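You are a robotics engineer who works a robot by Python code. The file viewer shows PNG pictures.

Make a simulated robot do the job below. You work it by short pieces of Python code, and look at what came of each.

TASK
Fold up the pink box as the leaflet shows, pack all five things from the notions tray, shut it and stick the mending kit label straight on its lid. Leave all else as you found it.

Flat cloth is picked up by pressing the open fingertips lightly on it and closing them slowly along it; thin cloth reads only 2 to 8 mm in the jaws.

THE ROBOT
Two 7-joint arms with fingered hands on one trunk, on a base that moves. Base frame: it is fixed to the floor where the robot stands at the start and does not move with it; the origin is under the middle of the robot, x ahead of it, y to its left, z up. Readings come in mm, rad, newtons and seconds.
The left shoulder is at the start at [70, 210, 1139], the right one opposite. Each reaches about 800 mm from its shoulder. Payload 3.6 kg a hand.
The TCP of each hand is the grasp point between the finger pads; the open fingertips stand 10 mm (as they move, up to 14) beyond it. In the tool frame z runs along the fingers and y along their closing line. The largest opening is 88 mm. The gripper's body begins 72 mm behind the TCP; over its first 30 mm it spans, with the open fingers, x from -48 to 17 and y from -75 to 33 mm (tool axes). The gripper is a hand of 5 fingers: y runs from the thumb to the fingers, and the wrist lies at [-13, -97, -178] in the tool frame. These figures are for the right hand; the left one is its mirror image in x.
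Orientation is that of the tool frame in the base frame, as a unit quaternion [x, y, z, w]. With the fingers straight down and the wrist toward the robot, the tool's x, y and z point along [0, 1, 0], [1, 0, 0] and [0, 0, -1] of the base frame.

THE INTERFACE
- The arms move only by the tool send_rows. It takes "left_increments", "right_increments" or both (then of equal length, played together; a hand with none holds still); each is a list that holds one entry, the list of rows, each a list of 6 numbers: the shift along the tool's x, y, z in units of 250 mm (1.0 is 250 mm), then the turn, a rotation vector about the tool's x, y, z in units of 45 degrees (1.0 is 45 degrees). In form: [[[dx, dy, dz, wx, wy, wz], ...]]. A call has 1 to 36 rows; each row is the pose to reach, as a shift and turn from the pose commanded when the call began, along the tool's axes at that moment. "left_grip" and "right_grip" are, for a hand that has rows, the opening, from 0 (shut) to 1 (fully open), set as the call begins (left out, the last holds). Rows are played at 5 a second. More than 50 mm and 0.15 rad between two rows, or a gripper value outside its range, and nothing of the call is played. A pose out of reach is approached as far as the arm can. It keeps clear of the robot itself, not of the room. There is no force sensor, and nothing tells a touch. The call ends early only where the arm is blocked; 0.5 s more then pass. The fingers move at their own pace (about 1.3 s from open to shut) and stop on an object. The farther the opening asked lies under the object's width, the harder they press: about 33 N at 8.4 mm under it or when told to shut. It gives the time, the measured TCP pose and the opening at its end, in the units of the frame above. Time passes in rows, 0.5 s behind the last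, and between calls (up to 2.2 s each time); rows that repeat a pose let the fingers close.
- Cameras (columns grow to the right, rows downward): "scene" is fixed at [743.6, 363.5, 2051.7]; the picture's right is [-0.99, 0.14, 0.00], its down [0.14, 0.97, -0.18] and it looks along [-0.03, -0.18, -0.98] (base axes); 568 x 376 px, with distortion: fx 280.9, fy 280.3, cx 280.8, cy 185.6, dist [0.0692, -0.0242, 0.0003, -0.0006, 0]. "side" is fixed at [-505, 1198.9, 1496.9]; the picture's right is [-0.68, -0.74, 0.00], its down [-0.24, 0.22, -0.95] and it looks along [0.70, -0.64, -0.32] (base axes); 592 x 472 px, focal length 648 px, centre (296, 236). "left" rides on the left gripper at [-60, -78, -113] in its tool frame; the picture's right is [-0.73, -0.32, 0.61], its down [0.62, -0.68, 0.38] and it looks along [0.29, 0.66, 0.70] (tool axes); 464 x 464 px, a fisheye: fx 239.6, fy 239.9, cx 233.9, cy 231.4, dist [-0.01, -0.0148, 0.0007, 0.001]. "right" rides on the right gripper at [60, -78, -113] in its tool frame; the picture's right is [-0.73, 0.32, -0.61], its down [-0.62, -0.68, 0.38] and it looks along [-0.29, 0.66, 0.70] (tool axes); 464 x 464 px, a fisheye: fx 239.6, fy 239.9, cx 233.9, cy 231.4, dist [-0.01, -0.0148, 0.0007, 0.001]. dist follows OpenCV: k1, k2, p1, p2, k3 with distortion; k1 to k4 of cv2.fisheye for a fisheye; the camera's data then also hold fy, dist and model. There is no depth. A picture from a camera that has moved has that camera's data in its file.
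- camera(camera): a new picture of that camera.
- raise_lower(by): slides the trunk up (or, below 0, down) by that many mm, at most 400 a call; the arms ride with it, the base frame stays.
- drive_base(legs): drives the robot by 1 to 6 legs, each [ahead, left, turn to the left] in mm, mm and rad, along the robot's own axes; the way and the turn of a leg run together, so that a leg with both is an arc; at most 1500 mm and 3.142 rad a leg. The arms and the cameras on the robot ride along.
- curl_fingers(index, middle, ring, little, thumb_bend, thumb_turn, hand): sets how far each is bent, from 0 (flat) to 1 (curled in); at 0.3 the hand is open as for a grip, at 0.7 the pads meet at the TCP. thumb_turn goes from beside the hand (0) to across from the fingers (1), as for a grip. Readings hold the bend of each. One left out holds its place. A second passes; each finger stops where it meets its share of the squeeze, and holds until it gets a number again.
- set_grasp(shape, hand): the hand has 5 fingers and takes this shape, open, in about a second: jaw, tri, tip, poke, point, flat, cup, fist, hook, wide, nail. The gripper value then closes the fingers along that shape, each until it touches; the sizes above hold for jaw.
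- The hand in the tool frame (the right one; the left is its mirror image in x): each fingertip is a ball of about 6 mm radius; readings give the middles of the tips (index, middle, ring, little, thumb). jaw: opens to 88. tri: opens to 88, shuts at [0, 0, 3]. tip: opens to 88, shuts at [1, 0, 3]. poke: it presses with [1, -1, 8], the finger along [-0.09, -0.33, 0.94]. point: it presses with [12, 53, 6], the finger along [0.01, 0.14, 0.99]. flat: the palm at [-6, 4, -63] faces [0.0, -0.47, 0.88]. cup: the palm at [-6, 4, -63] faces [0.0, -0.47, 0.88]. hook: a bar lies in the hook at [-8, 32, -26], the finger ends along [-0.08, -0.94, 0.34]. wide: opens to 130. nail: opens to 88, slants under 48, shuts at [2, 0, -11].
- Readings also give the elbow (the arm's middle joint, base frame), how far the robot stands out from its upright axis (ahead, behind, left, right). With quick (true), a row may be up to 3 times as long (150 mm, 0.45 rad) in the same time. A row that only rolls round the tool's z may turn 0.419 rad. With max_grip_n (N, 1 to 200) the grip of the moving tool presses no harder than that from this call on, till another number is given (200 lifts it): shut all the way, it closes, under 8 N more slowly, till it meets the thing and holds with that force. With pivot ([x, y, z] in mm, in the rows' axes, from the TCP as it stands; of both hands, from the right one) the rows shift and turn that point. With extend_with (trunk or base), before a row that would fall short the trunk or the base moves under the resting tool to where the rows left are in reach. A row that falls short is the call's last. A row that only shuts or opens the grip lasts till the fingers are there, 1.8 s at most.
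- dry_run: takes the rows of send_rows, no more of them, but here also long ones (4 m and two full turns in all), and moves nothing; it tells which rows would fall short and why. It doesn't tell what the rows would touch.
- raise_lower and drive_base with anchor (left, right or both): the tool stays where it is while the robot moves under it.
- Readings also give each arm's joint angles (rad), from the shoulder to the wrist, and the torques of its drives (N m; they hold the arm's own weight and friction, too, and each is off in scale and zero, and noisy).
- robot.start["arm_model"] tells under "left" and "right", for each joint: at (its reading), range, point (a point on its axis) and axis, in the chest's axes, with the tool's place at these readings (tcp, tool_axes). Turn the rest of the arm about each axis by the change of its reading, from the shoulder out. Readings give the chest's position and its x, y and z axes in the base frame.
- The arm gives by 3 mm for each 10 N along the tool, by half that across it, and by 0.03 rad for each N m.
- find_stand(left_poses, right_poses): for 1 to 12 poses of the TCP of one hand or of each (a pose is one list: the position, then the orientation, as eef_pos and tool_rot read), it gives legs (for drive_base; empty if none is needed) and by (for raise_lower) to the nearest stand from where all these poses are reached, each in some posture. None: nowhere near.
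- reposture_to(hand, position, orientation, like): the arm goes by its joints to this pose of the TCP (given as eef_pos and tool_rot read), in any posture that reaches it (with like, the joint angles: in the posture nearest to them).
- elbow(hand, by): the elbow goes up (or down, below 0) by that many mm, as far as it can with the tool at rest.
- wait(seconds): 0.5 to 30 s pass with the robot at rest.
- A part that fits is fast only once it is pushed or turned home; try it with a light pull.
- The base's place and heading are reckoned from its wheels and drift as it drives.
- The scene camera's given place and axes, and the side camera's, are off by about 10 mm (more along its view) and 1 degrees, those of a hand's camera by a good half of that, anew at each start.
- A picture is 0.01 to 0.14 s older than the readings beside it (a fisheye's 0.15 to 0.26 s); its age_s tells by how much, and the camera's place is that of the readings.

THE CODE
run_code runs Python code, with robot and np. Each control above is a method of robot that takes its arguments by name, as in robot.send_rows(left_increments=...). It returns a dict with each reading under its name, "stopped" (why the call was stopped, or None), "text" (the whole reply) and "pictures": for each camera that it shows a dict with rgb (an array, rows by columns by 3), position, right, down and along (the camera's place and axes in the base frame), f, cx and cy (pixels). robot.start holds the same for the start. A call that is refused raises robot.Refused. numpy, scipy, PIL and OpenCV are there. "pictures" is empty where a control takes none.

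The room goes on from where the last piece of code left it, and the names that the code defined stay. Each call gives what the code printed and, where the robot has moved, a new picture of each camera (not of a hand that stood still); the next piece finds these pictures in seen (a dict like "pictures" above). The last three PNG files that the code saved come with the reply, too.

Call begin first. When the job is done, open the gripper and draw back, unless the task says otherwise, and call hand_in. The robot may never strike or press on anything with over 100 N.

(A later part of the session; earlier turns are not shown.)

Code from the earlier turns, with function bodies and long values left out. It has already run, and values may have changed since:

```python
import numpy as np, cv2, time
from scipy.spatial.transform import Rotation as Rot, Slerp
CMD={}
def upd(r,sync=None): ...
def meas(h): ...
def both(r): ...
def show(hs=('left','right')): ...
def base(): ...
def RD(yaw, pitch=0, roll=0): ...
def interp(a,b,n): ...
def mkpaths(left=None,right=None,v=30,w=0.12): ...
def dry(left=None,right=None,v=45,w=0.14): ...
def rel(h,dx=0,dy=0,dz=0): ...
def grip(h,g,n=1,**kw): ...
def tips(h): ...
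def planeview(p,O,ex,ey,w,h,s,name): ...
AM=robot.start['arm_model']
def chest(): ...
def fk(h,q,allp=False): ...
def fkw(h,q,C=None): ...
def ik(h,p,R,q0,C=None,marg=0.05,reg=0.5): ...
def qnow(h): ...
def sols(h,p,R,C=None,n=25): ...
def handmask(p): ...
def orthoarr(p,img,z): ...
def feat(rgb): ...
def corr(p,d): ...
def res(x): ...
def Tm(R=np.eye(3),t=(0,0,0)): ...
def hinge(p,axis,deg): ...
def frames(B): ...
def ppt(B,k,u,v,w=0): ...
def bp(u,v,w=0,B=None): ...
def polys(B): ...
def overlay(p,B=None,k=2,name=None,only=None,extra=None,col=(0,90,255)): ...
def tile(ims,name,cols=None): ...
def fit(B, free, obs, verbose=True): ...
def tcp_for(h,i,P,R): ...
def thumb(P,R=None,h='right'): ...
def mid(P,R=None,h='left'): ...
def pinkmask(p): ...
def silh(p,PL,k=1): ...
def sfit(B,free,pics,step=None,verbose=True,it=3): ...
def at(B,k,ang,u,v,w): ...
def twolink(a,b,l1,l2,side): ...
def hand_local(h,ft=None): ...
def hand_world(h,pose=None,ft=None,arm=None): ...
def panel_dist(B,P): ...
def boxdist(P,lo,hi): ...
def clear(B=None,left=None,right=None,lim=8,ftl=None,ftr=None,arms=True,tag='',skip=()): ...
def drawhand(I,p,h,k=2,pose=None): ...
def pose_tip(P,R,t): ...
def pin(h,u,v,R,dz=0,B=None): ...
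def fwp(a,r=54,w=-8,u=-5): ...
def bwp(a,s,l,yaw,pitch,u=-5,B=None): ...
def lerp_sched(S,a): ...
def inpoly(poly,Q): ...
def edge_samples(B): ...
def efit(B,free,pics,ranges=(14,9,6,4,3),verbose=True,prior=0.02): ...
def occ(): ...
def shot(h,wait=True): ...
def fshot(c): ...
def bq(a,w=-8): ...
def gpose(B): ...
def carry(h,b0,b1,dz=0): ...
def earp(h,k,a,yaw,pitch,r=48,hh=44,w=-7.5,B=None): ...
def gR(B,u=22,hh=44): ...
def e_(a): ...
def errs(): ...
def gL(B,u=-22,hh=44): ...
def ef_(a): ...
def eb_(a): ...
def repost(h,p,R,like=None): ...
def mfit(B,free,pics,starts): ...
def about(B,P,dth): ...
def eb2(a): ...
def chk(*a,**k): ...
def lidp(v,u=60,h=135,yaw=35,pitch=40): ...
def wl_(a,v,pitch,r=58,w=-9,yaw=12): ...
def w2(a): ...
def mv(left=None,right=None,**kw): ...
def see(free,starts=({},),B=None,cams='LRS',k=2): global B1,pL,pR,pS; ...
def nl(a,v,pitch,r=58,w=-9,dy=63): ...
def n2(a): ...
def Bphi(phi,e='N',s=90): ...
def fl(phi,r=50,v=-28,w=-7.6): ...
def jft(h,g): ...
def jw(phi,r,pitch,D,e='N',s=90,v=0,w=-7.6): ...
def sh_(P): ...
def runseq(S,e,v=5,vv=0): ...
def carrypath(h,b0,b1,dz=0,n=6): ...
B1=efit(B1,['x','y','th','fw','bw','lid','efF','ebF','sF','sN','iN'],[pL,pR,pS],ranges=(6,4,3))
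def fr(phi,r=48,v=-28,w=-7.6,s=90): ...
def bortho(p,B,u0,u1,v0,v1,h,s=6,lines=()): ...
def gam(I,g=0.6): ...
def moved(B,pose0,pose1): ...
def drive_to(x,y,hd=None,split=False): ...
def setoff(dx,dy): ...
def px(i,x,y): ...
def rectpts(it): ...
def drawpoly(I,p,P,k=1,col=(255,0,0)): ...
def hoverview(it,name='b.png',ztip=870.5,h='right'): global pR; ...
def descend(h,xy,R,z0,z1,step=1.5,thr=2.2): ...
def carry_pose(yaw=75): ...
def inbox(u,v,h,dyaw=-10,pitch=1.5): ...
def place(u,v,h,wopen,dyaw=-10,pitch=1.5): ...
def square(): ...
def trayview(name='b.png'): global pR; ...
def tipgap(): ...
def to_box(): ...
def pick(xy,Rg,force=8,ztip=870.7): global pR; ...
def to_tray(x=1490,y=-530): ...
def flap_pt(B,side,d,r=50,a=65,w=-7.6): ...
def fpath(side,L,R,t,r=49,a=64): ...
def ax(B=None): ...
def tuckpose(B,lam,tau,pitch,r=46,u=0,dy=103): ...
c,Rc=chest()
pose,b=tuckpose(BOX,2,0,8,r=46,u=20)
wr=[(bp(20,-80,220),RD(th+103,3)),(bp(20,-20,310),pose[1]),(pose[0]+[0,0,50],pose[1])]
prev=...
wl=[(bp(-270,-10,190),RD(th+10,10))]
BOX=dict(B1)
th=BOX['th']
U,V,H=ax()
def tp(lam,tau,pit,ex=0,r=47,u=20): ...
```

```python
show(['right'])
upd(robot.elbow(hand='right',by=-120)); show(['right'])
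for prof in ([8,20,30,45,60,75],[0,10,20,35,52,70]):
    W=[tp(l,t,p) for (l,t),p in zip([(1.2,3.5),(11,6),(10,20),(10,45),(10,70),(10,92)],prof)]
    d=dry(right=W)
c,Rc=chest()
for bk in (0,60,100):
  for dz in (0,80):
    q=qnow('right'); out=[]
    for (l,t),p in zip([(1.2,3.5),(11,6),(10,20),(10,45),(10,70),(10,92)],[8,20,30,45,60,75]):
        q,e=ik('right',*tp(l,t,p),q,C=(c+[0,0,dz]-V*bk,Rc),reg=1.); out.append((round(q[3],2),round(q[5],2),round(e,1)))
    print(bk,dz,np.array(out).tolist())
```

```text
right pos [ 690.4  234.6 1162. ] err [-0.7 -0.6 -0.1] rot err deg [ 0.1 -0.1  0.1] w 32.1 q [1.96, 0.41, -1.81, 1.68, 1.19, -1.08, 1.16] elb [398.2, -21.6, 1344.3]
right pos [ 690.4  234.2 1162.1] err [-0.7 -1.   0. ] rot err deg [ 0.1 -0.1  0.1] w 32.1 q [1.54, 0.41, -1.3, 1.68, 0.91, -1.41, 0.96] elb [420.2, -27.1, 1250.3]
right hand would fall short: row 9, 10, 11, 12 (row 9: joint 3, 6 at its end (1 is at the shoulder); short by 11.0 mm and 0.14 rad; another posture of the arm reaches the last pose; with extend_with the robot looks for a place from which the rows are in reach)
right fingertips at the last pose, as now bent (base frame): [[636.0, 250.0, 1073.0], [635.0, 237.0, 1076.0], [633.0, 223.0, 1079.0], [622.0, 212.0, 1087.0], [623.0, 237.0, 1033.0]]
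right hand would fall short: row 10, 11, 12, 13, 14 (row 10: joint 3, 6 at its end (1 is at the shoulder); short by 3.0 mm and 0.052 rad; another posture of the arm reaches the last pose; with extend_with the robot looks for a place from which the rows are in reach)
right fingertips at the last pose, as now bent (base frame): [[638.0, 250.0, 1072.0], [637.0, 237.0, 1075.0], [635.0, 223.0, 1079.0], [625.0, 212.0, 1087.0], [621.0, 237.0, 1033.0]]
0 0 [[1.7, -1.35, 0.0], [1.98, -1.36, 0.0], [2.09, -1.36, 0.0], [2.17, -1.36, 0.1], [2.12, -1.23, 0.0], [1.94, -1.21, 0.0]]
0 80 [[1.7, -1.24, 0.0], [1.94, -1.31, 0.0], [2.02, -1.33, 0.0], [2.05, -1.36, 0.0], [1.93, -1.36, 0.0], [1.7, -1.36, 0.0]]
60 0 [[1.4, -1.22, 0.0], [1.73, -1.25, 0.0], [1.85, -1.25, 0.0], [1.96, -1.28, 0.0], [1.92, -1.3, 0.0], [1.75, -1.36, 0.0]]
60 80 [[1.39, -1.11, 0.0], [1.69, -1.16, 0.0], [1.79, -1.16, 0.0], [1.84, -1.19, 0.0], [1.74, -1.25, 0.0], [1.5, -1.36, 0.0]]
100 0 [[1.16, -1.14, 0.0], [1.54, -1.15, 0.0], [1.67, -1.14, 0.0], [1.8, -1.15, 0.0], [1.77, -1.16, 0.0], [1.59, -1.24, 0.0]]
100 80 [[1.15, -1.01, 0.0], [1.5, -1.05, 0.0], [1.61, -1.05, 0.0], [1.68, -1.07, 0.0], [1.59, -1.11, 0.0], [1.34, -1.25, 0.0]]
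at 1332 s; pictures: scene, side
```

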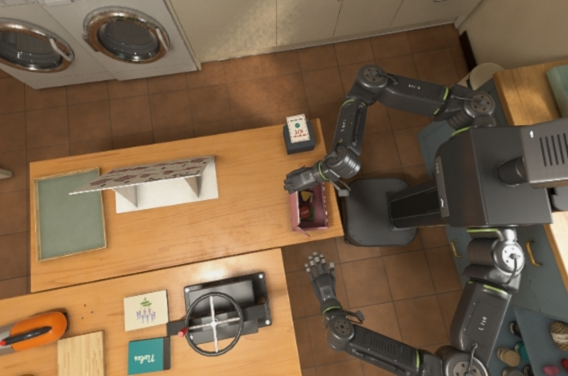

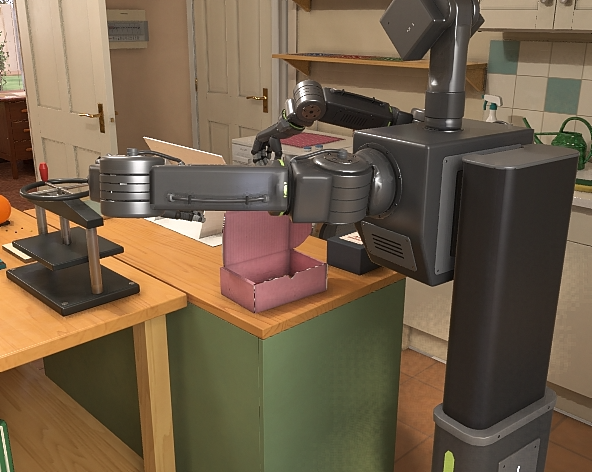

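```python
assert mv(right=[rel('right',dz=15)],v=15)
cl,cr=CMD['left'],CMD['right']
both(robot.drive_base(legs=[[-90,0,0]])); base()
assert mv(left=[cl],right=[cr],v=25,hold=1)
see(['x','y','th'],[{},dict(x=BOX['x']+10),dict(x=BOX['x']-10)],B=BOX,cams='LR')
BOX=dict(B1); th=BOX['th']; U,V,H=ax()
for prof in ([8,20,30,45,60,75],):
    W=[tp(l,t,p) for (l,t),p in zip([(1.2,3.5),(11,6),(10,20),(10,45),(10,70),(10,92)],prof)]
    d=dry(right=W)
```

```text
t 1334.2 base [22.7, 348.7, -0.161] chest [21.9, 349.2, 1246.5] out [640.0, 267.0, 547.0, 373.0] trunk [-782.0, 158.0]
{'x': 637.1, 'y': 262.5, 'th': -96.9} 640.0
every row is in reach
right fingertips at the last pose, as now bent (base frame): [[636.0, 252.0, 1073.0], [635.0, 239.0, 1076.0], [632.0, 225.0, 1080.0], [621.0, 214.0, 1087.0], [622.0, 239.0, 1033.0]]
at 1336 s; pictures: scene, right, side, a.png
```

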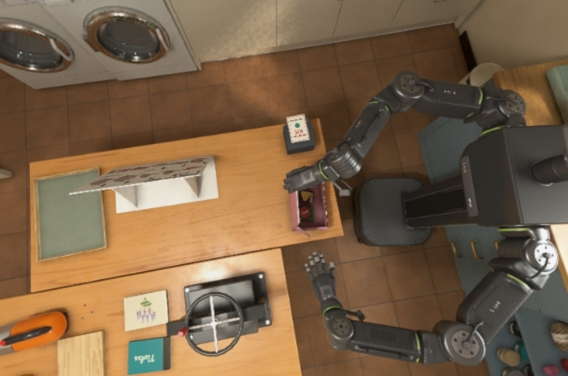

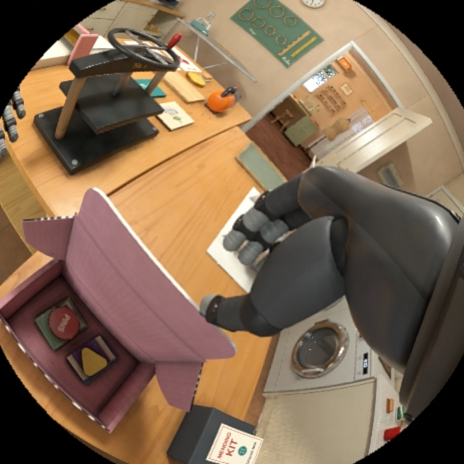

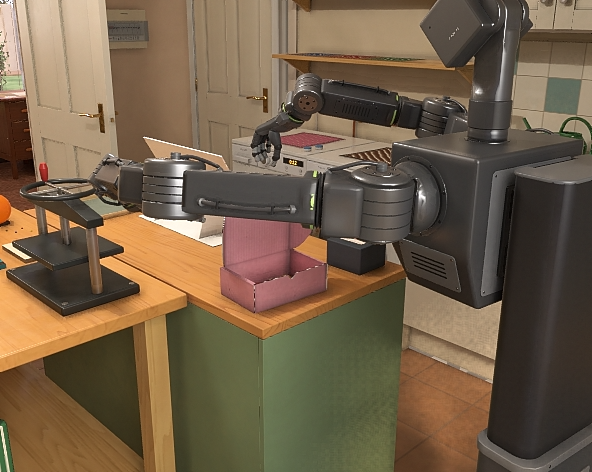

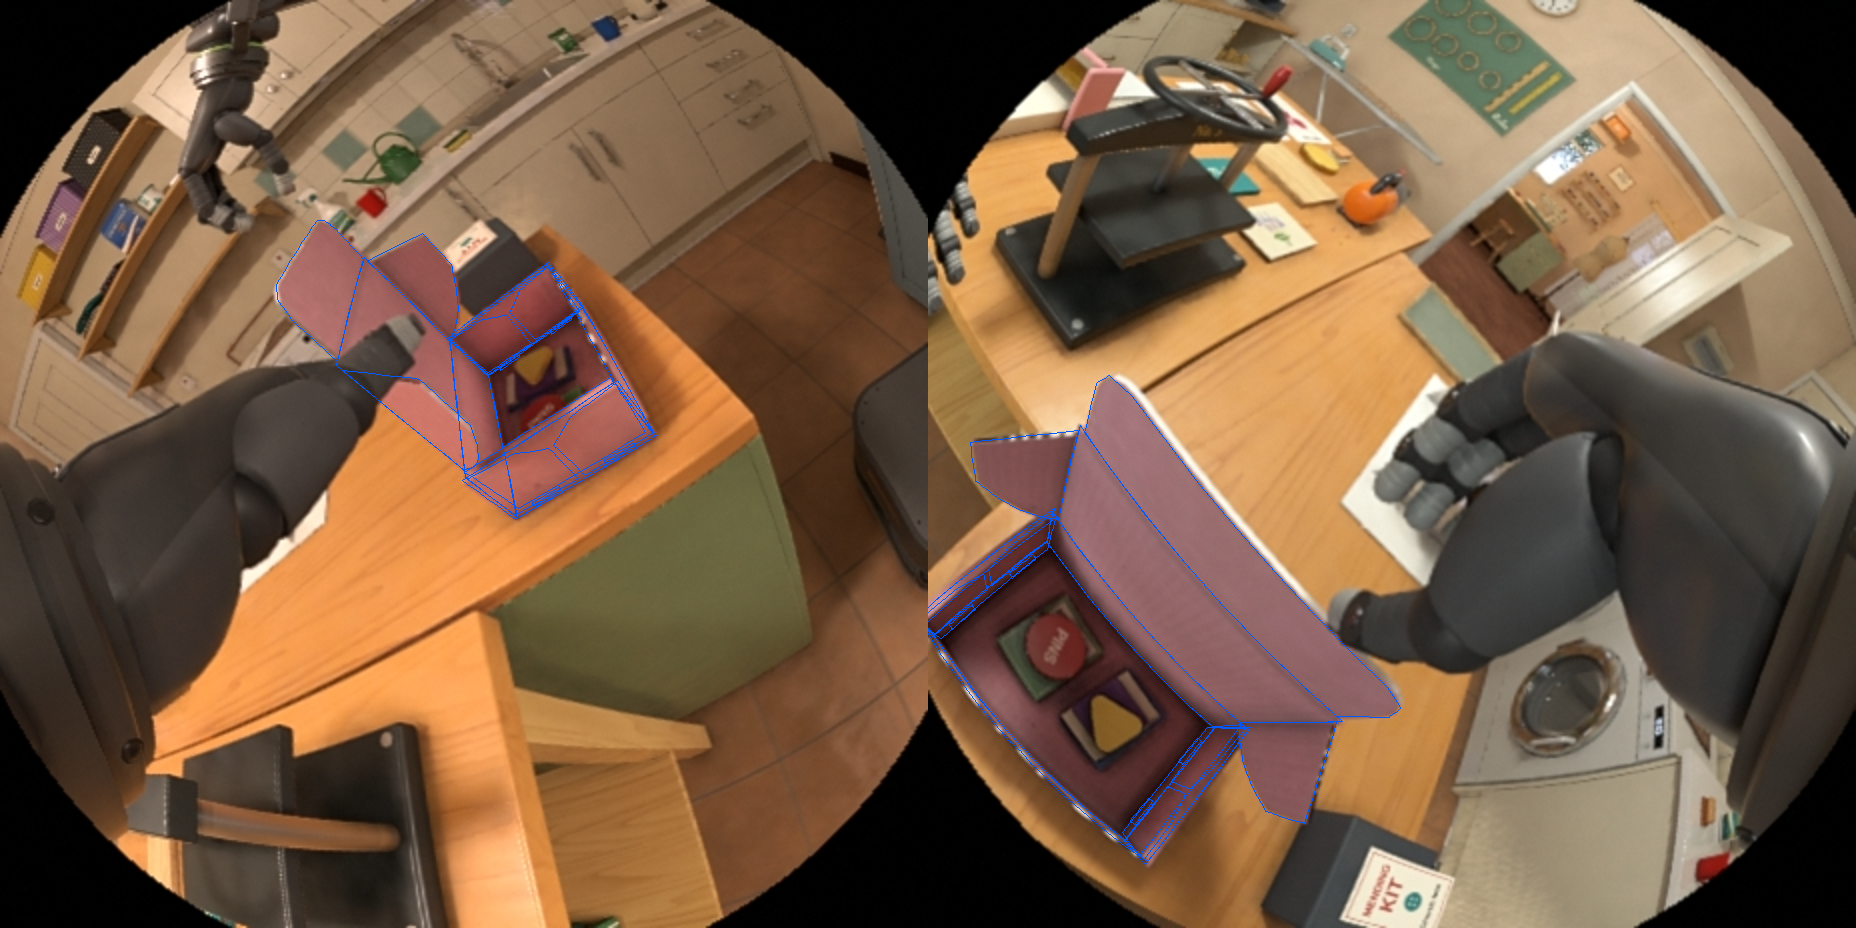

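```python
p=tp(1.2,3.5,8)
assert mv(right=[(p[0]+[0,0,35],p[1]),p],v=10,hold=1)
grip('right',0.15,n=3); grip('right',0,n=7,max_grip_n=30)
show(['right'])
see(['x','y','th','lid','tuck'],B=BOX,cams='LR')
T=np.linalg.inv(frames(B1)['tuck']); print((np.c_[tips('right'),np.ones(5)]@T.T)[:,:3]-[0,271.3,0])
```

```text
right pos [ 691.4  237.1 1114.4] err [-0.3  1.3 -1.6] rot err deg [0.1 0.2 0.2] w 0.0 q [1.62, 0.27, -1.52, 1.22, 1.04, -1.07, 0.79] elb [342.0, 32.5, 1254.7]
{'x': 630.1, 'y': 270.2, 'th': -103.3, 'lid': -1.7, 'tuck': 3.1} 602.0
[[ 10.1  45.   -5.9]
 [ 27.9  46.7  -7.4]
 [ 40.   49.9  -7.5]
 [ 52.7  60.2 -13.5]
 [ 18.   47.1   1.8]]
at 1342 s; pictures: scene, right, side, a.png
```

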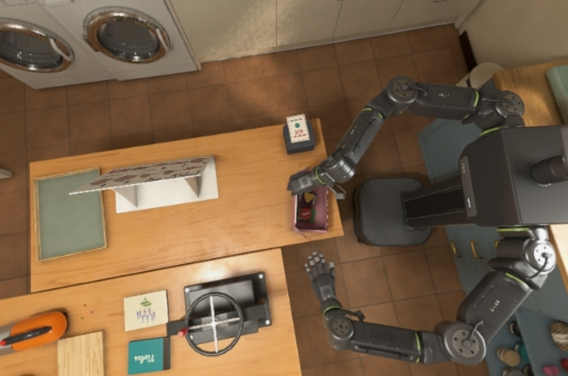

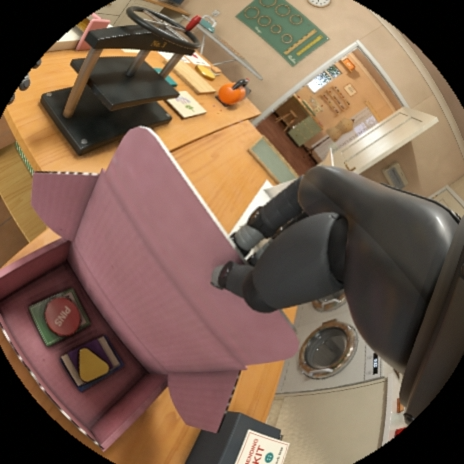

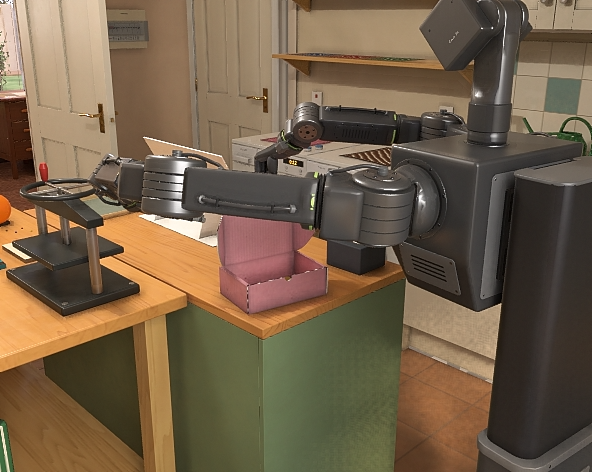

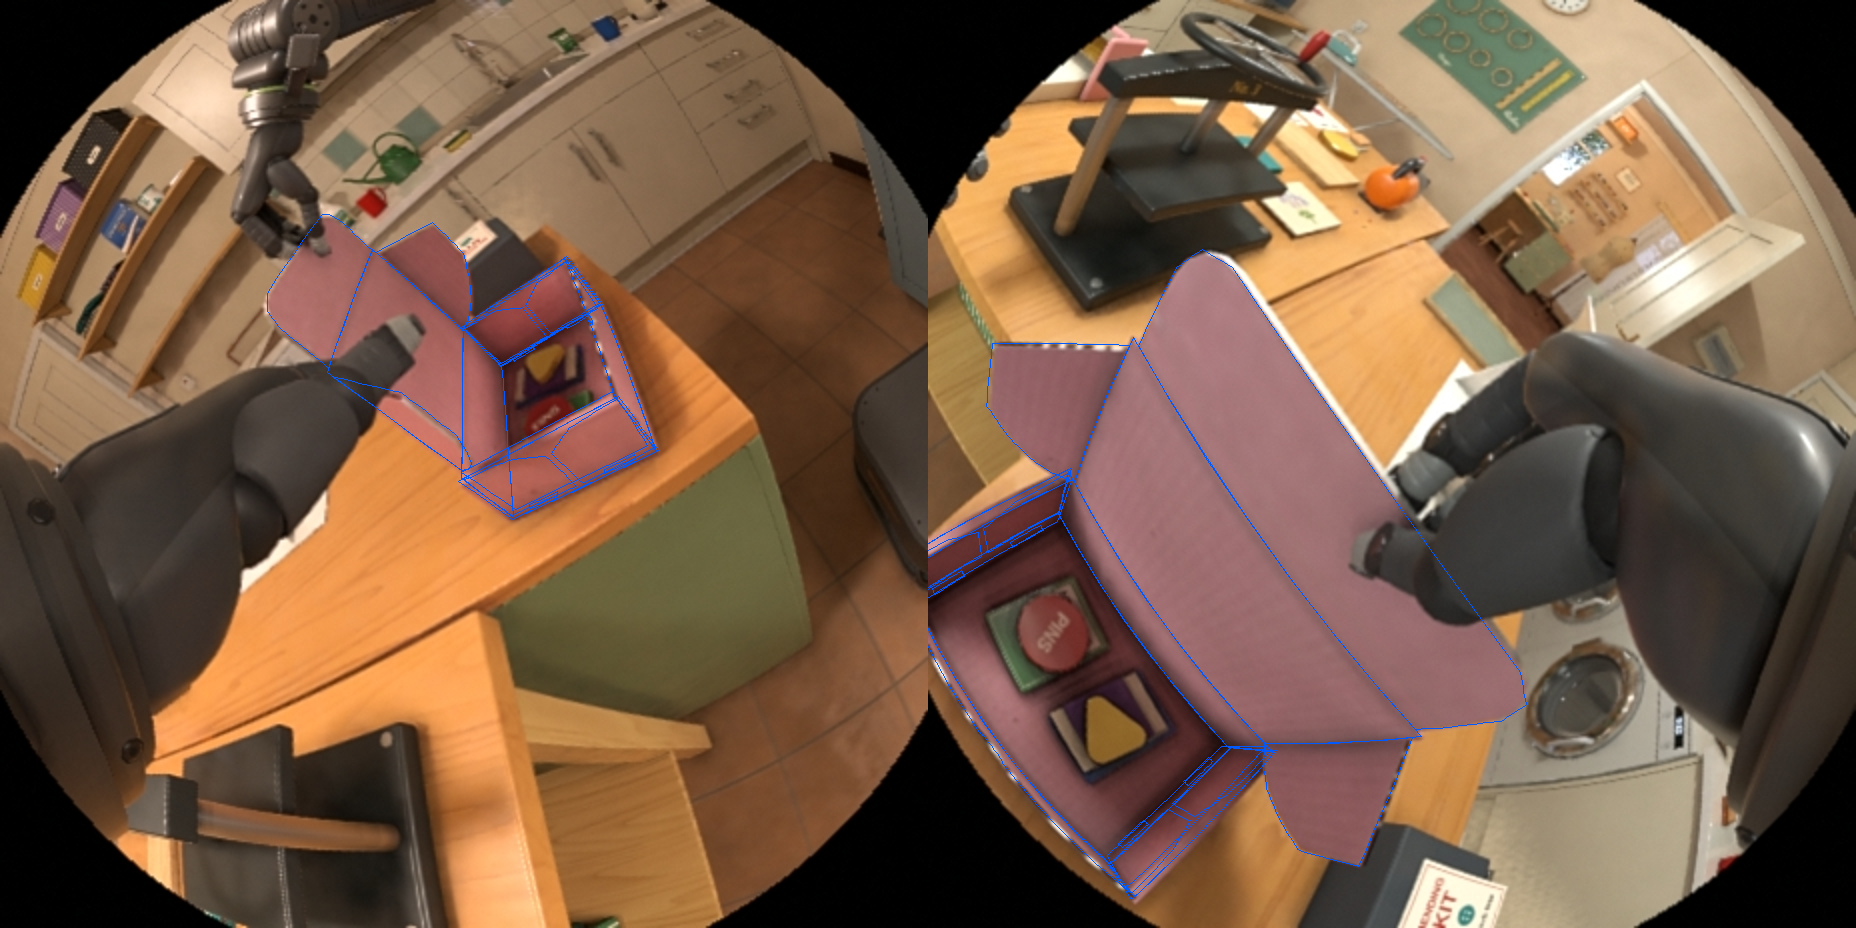

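```python
BOX=dict(B1); th=BOX['th']; U,V,H=ax()
P0,R0=meas('right'); loc=(np.linalg.inv(frames(BOX)['tuck'])@np.r_[P0+R0.apply([0,0,3]),1])[:3]; print(loc-[0,271.3,0])
R0=CMD['right'][1]
def tp(lam,tau,pit,ex=0,B=None):
    B=B or BOX; b=dict(B,lid=lam,tuck=tau); P=ppt(b,'tuck',*loc); hp=ppt(b,'lid',loc[0],138.3); d=(hp-P)/np.linalg.norm(hp-P)
    return pose_tip(P+d*ex,Rot.from_rotvec(ax(B)[0]*np.radians(pit-8))*R0,(0,0,3))
dry(right=[tp(4,5,15,2),tp(9,8,22,3),tp(9,25,34,4),tp(9,45,45,2),tp(9,70,60),tp(9,92,75)])
assert mv(right=[tp(-1,3,9,2),tp(4,5,15,2),tp(9,8,22,3),tp(9,25,34,4)],v=4,w=0.05,hold=2)
show(['right'])
see(['x','y','th','lid','tuck'],[dict(lid=9,tuck=25),dict(lid=12,tuck=10),dict(lid=6,tuck=35)],B=BOX,cams='LR')
```

```text
[18.1 45.2 -1.2]
every row is in reach
right fingertips at the last pose, as now bent (base frame): [[628.0, 259.0, 1060.0], [623.0, 243.0, 1061.0], [617.0, 232.0, 1063.0], [607.0, 222.0, 1071.0], [622.0, 254.0, 1052.0]]
right pos [ 640.9  247.8 1105.5] err [-2.7 -0.6  4.9] rot err deg [ 0.1 -0.1  0. ] w 0.0 q [1.54, 0.43, -1.64, 1.77, 0.3, -1.18, 1.33] elb [327.8, -15.4, 1225.7]
{'x': 631.0, 'y': 270.8, 'th': -103.5, 'lid': 13.4, 'tuck': 8.9} 592.0
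at 1347 s; pictures: scene, right, side, a.png
```

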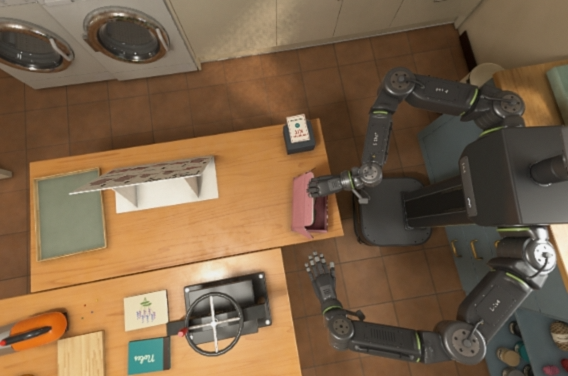

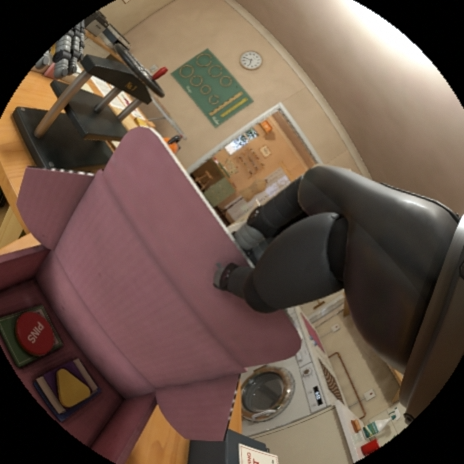

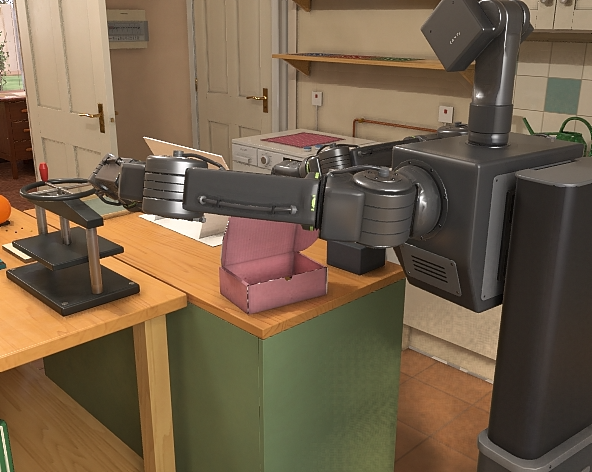

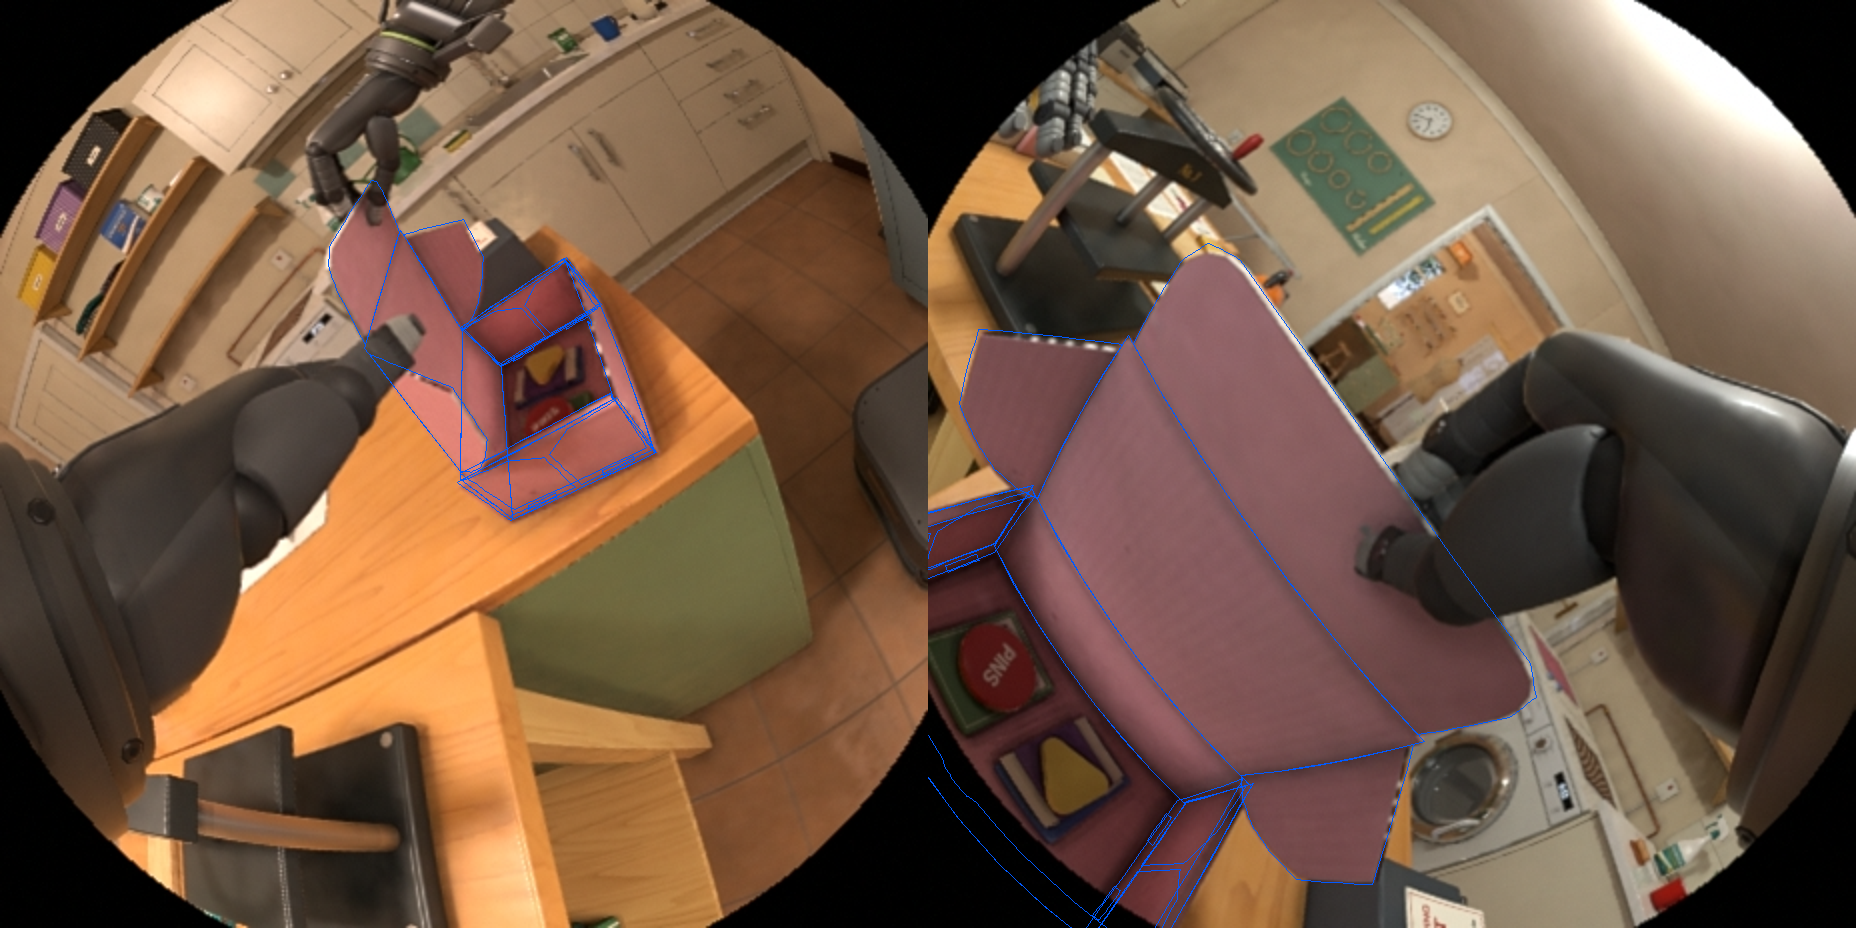

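```python
BOX=dict(BOX,x=630.6,y=270.5,th=-103.4)
for t,pit in ((32,38),(38,42),(45,46)):
    assert mv(right=[tp(7,t,pit,4)],v=2,w=0.04,hold=2)
    print(t,(meas('right')[0]-CMD['right'][0]).round(1))
see(['x','y','th','lid','tuck'],[dict(lid=9,tuck=45),dict(lid=12,tuck=20),dict(lid=6,tuck=55)],B=BOX,cams='LR')
T=np.linalg.inv(frames(B1)['tuck']); print((np.c_[tips('right'),np.ones(5)]@T.T)[:,:3]-[0,271.3,0])
```

```text
32 [-3.6  1.5  5.1]
38 [-3.4 -0.   6.3]
45 [-4.1  0.9  8.5]
{'x': 631.3, 'y': 271.0, 'th': -103.4, 'lid': 13.3, 'tuck': 22.7} 544.0
[[ 10.9  43.5  -6.6]
 [ 28.4  43.8  -7.9]
 [ 40.7  47.5  -8.9]
 [ 53.6  59.1 -12.8]
 [ 19.8  43.6   1.7]]
at 1352 s; pictures: scene, right, side, a.png
```

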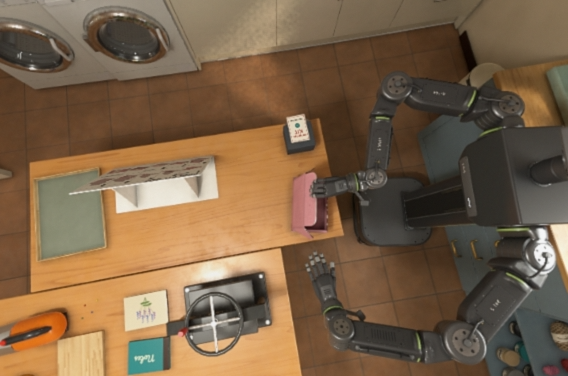

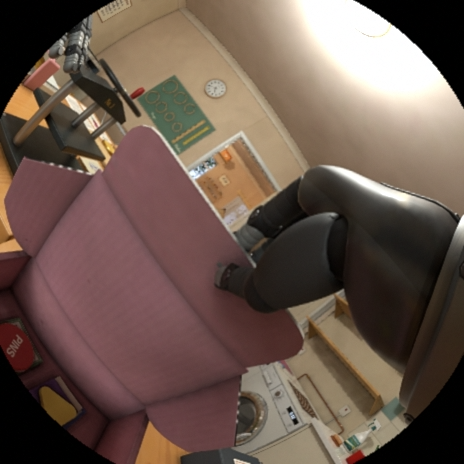

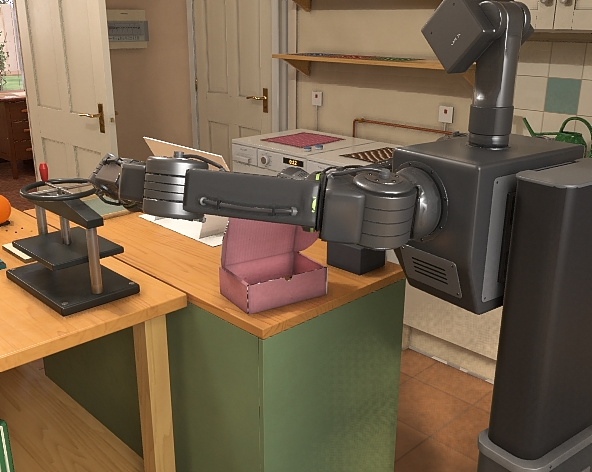

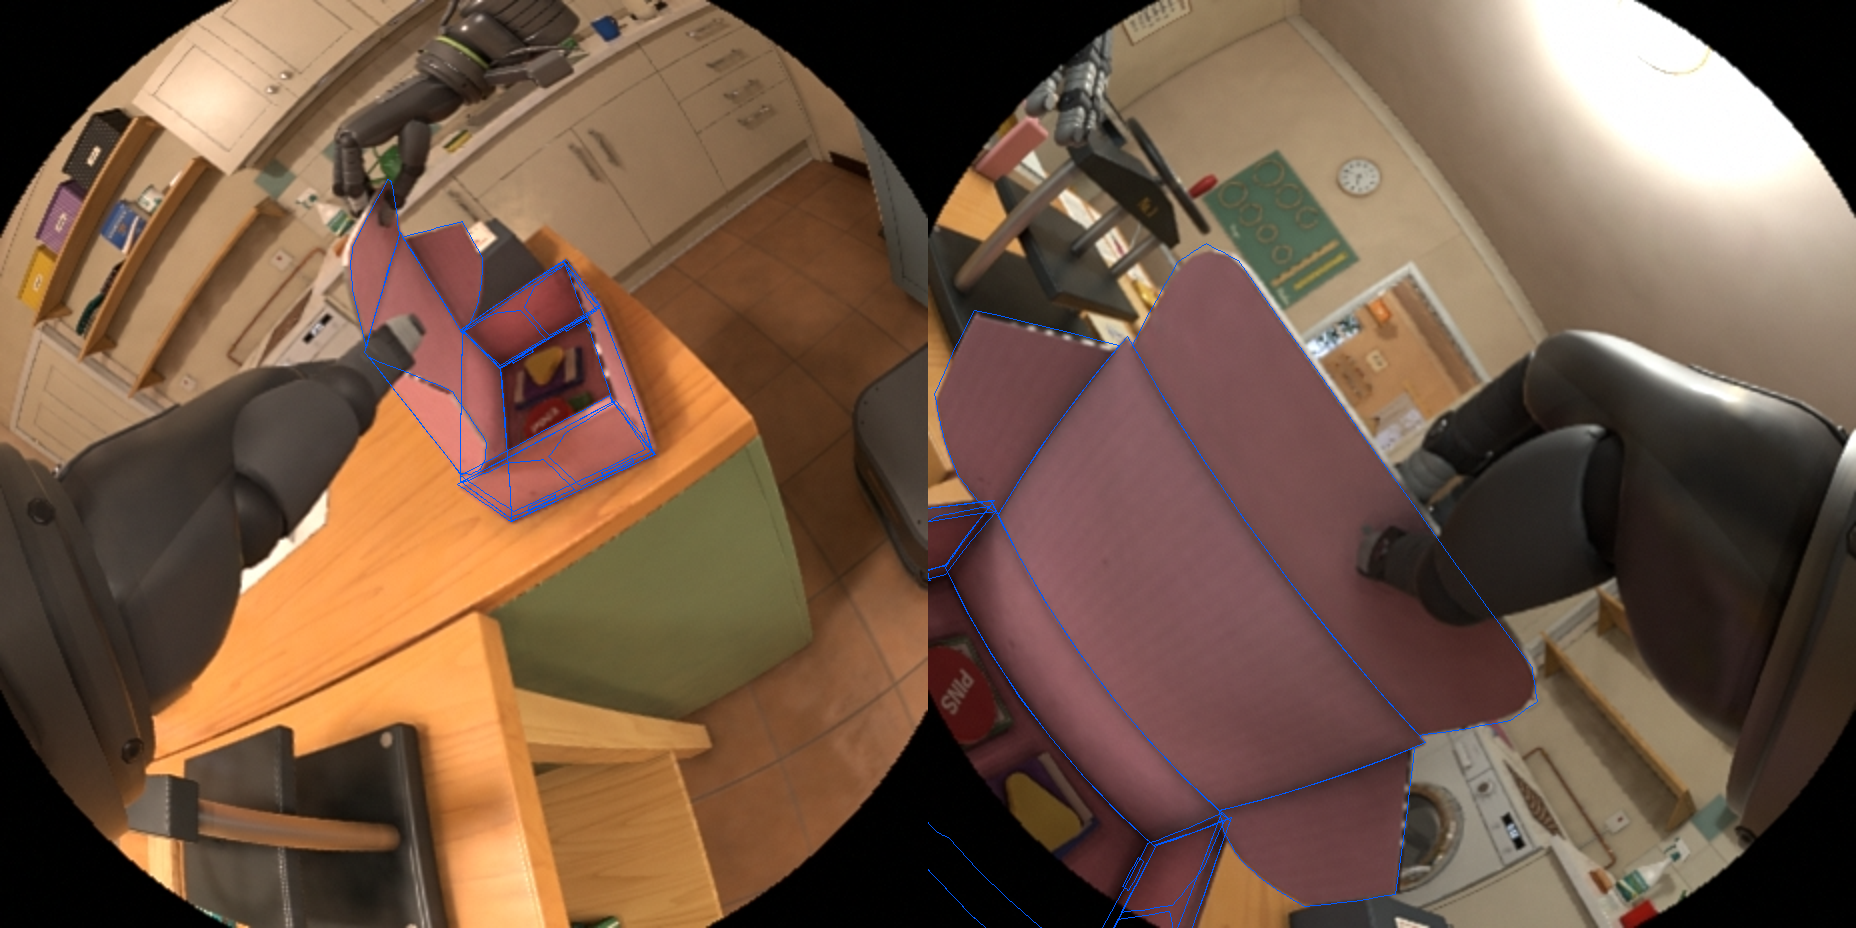

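```python
for l,t,pit,ex in ((7,45,54,3),(6,48,61,3)):
    assert mv(right=[tp(l,t,pit,ex)],v=2,w=0.04,hold=2)
    print(t,(meas('right')[0]-CMD['right'][0]).round(1))
see(['x','y','th','lid','tuck'],[dict(lid=9,tuck=45),dict(lid=12,tuck=35),dict(lid=6,tuck=55)],B=BOX,cams='LR')
T=np.linalg.inv(frames(B1)['tuck']); print((np.c_[tips('right'),np.ones(5)]@T.T)[:,:3]-[0,271.3,0])
for l,t,pit in ((3,65,74),(0,80,82),(-2,90,86),(0,90,97)):
    clear(dict(B1,lid=l,tuck=t),right=tp(l,t,pit),lim=25,skip=('tuck',),tag=str((l,t,pit)))
dry(right=[tp(3,65,74),tp(0,80,82),tp(-2,90,88)]);
```

```text
45 [-3.2  0.7  5.9]
48 [-2.6  2.   2.8]
{'x': 637.7, 'y': 270.5, 'th': -102.5, 'lid': 12.2, 'tuck': 35.5} 465.0
[[ 10.5  43.2  -6.2]
 [ 26.7  43.7  -7.4]
 [ 40.3  47.7  -8.2]
 [ 53.1  59.5 -11.4]
 [ 19.3  43.    2.1]]
(3, 65, 74) hands 174 (mdT/ix1) 
(0, 80, 82) hands 172 (mdT/ix1) 
(-2, 90, 86) hands 171 (mdT/ix1) 
(0, 90, 97) hands 172 (mdT/ix1) R-fw:cam=14
every row is in reach
right fingertips at the last pose, as now bent (base frame): [[651.0, 254.0, 1072.0], [647.0, 239.0, 1074.0], [641.0, 227.0, 1075.0], [628.0, 218.0, 1081.0], [646.0, 247.0, 1065.0]]
at 1355 s; pictures: scene, right, side, a.png
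```

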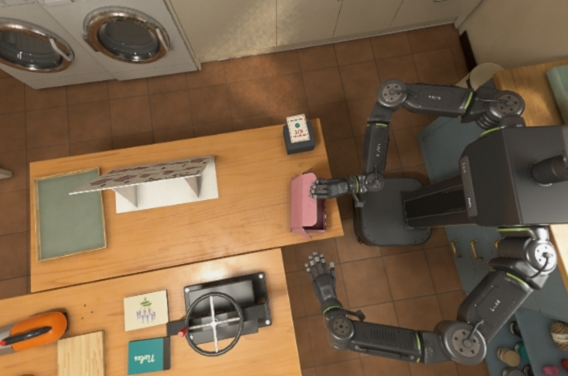

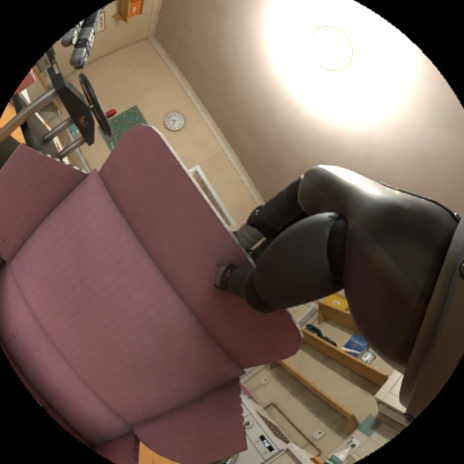

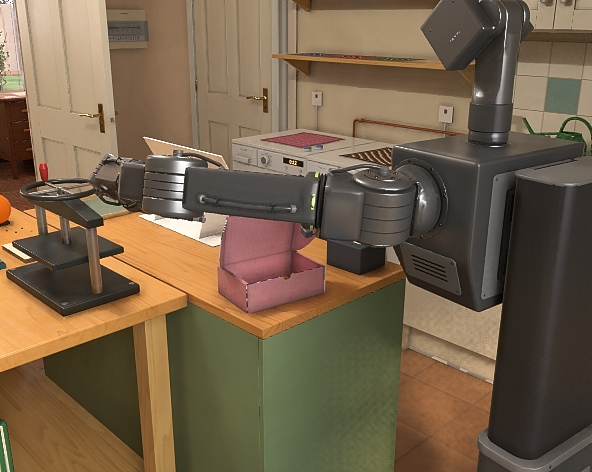

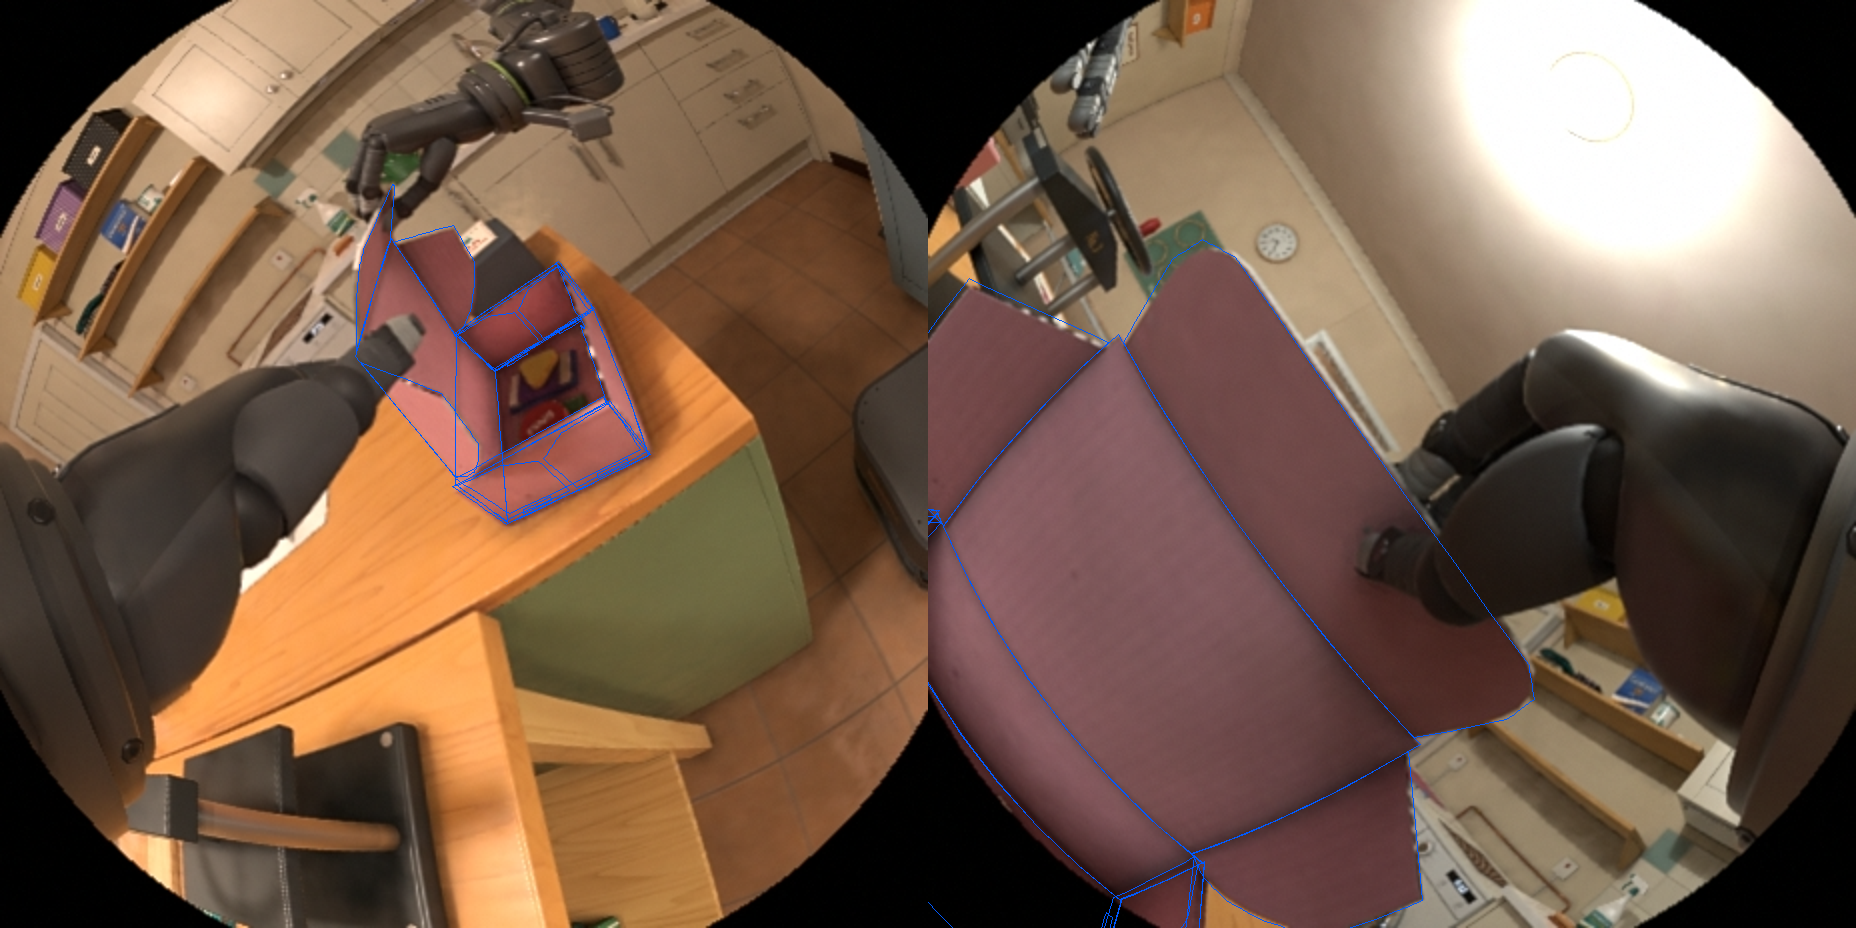

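```python
BOX=dict(B1); th=BOX['th']; U,V,H=ax()
P0,_=meas('right'); loc=(np.linalg.inv(frames(BOX)['tuck'])@np.r_[P0+meas('right')[1].apply([0,0,3]),1])[:3]; print(loc-[0,271.3,0])
for l,t,pit,ex in ((10,44,65,4),(7,55,72,4),(5,66,80,4)):
    assert mv(right=[tp(l,t,pit,ex)],v=3,w=0.04,hold=1)
    print(t,(meas('right')[0]-CMD['right'][0]).round(1))
see(['x','y','th','lid','tuck'],[dict(lid=5,tuck=66),dict(lid=9,tuck=58),dict(lid=12,tuck=55,x=BOX['x']+8)],B=BOX,cams='LR')
show(['right'])
```

```text
[18.4 42.9 -1.4]
44 [-3.9  0.   3.1]
55 [-3.3  0.8  0.9]
66 [-3.5 -0.6  1.8]
{'x': 638.7, 'y': 270.6, 'th': -102.4, 'lid': 5.1, 'tuck': 68.0} 457.0
right pos [ 641.1  249.6 1078.4] err [-3.3 -0.6  1.5] rot err deg [0.2 0.1 0.3] w 0.0 q [1.0, 0.37, -1.52, 1.59, -1.08, -1.2, 1.59] elb [289.7, 6.5, 1082.0]
at 1360 s; pictures: scene, right, side, a.png
```

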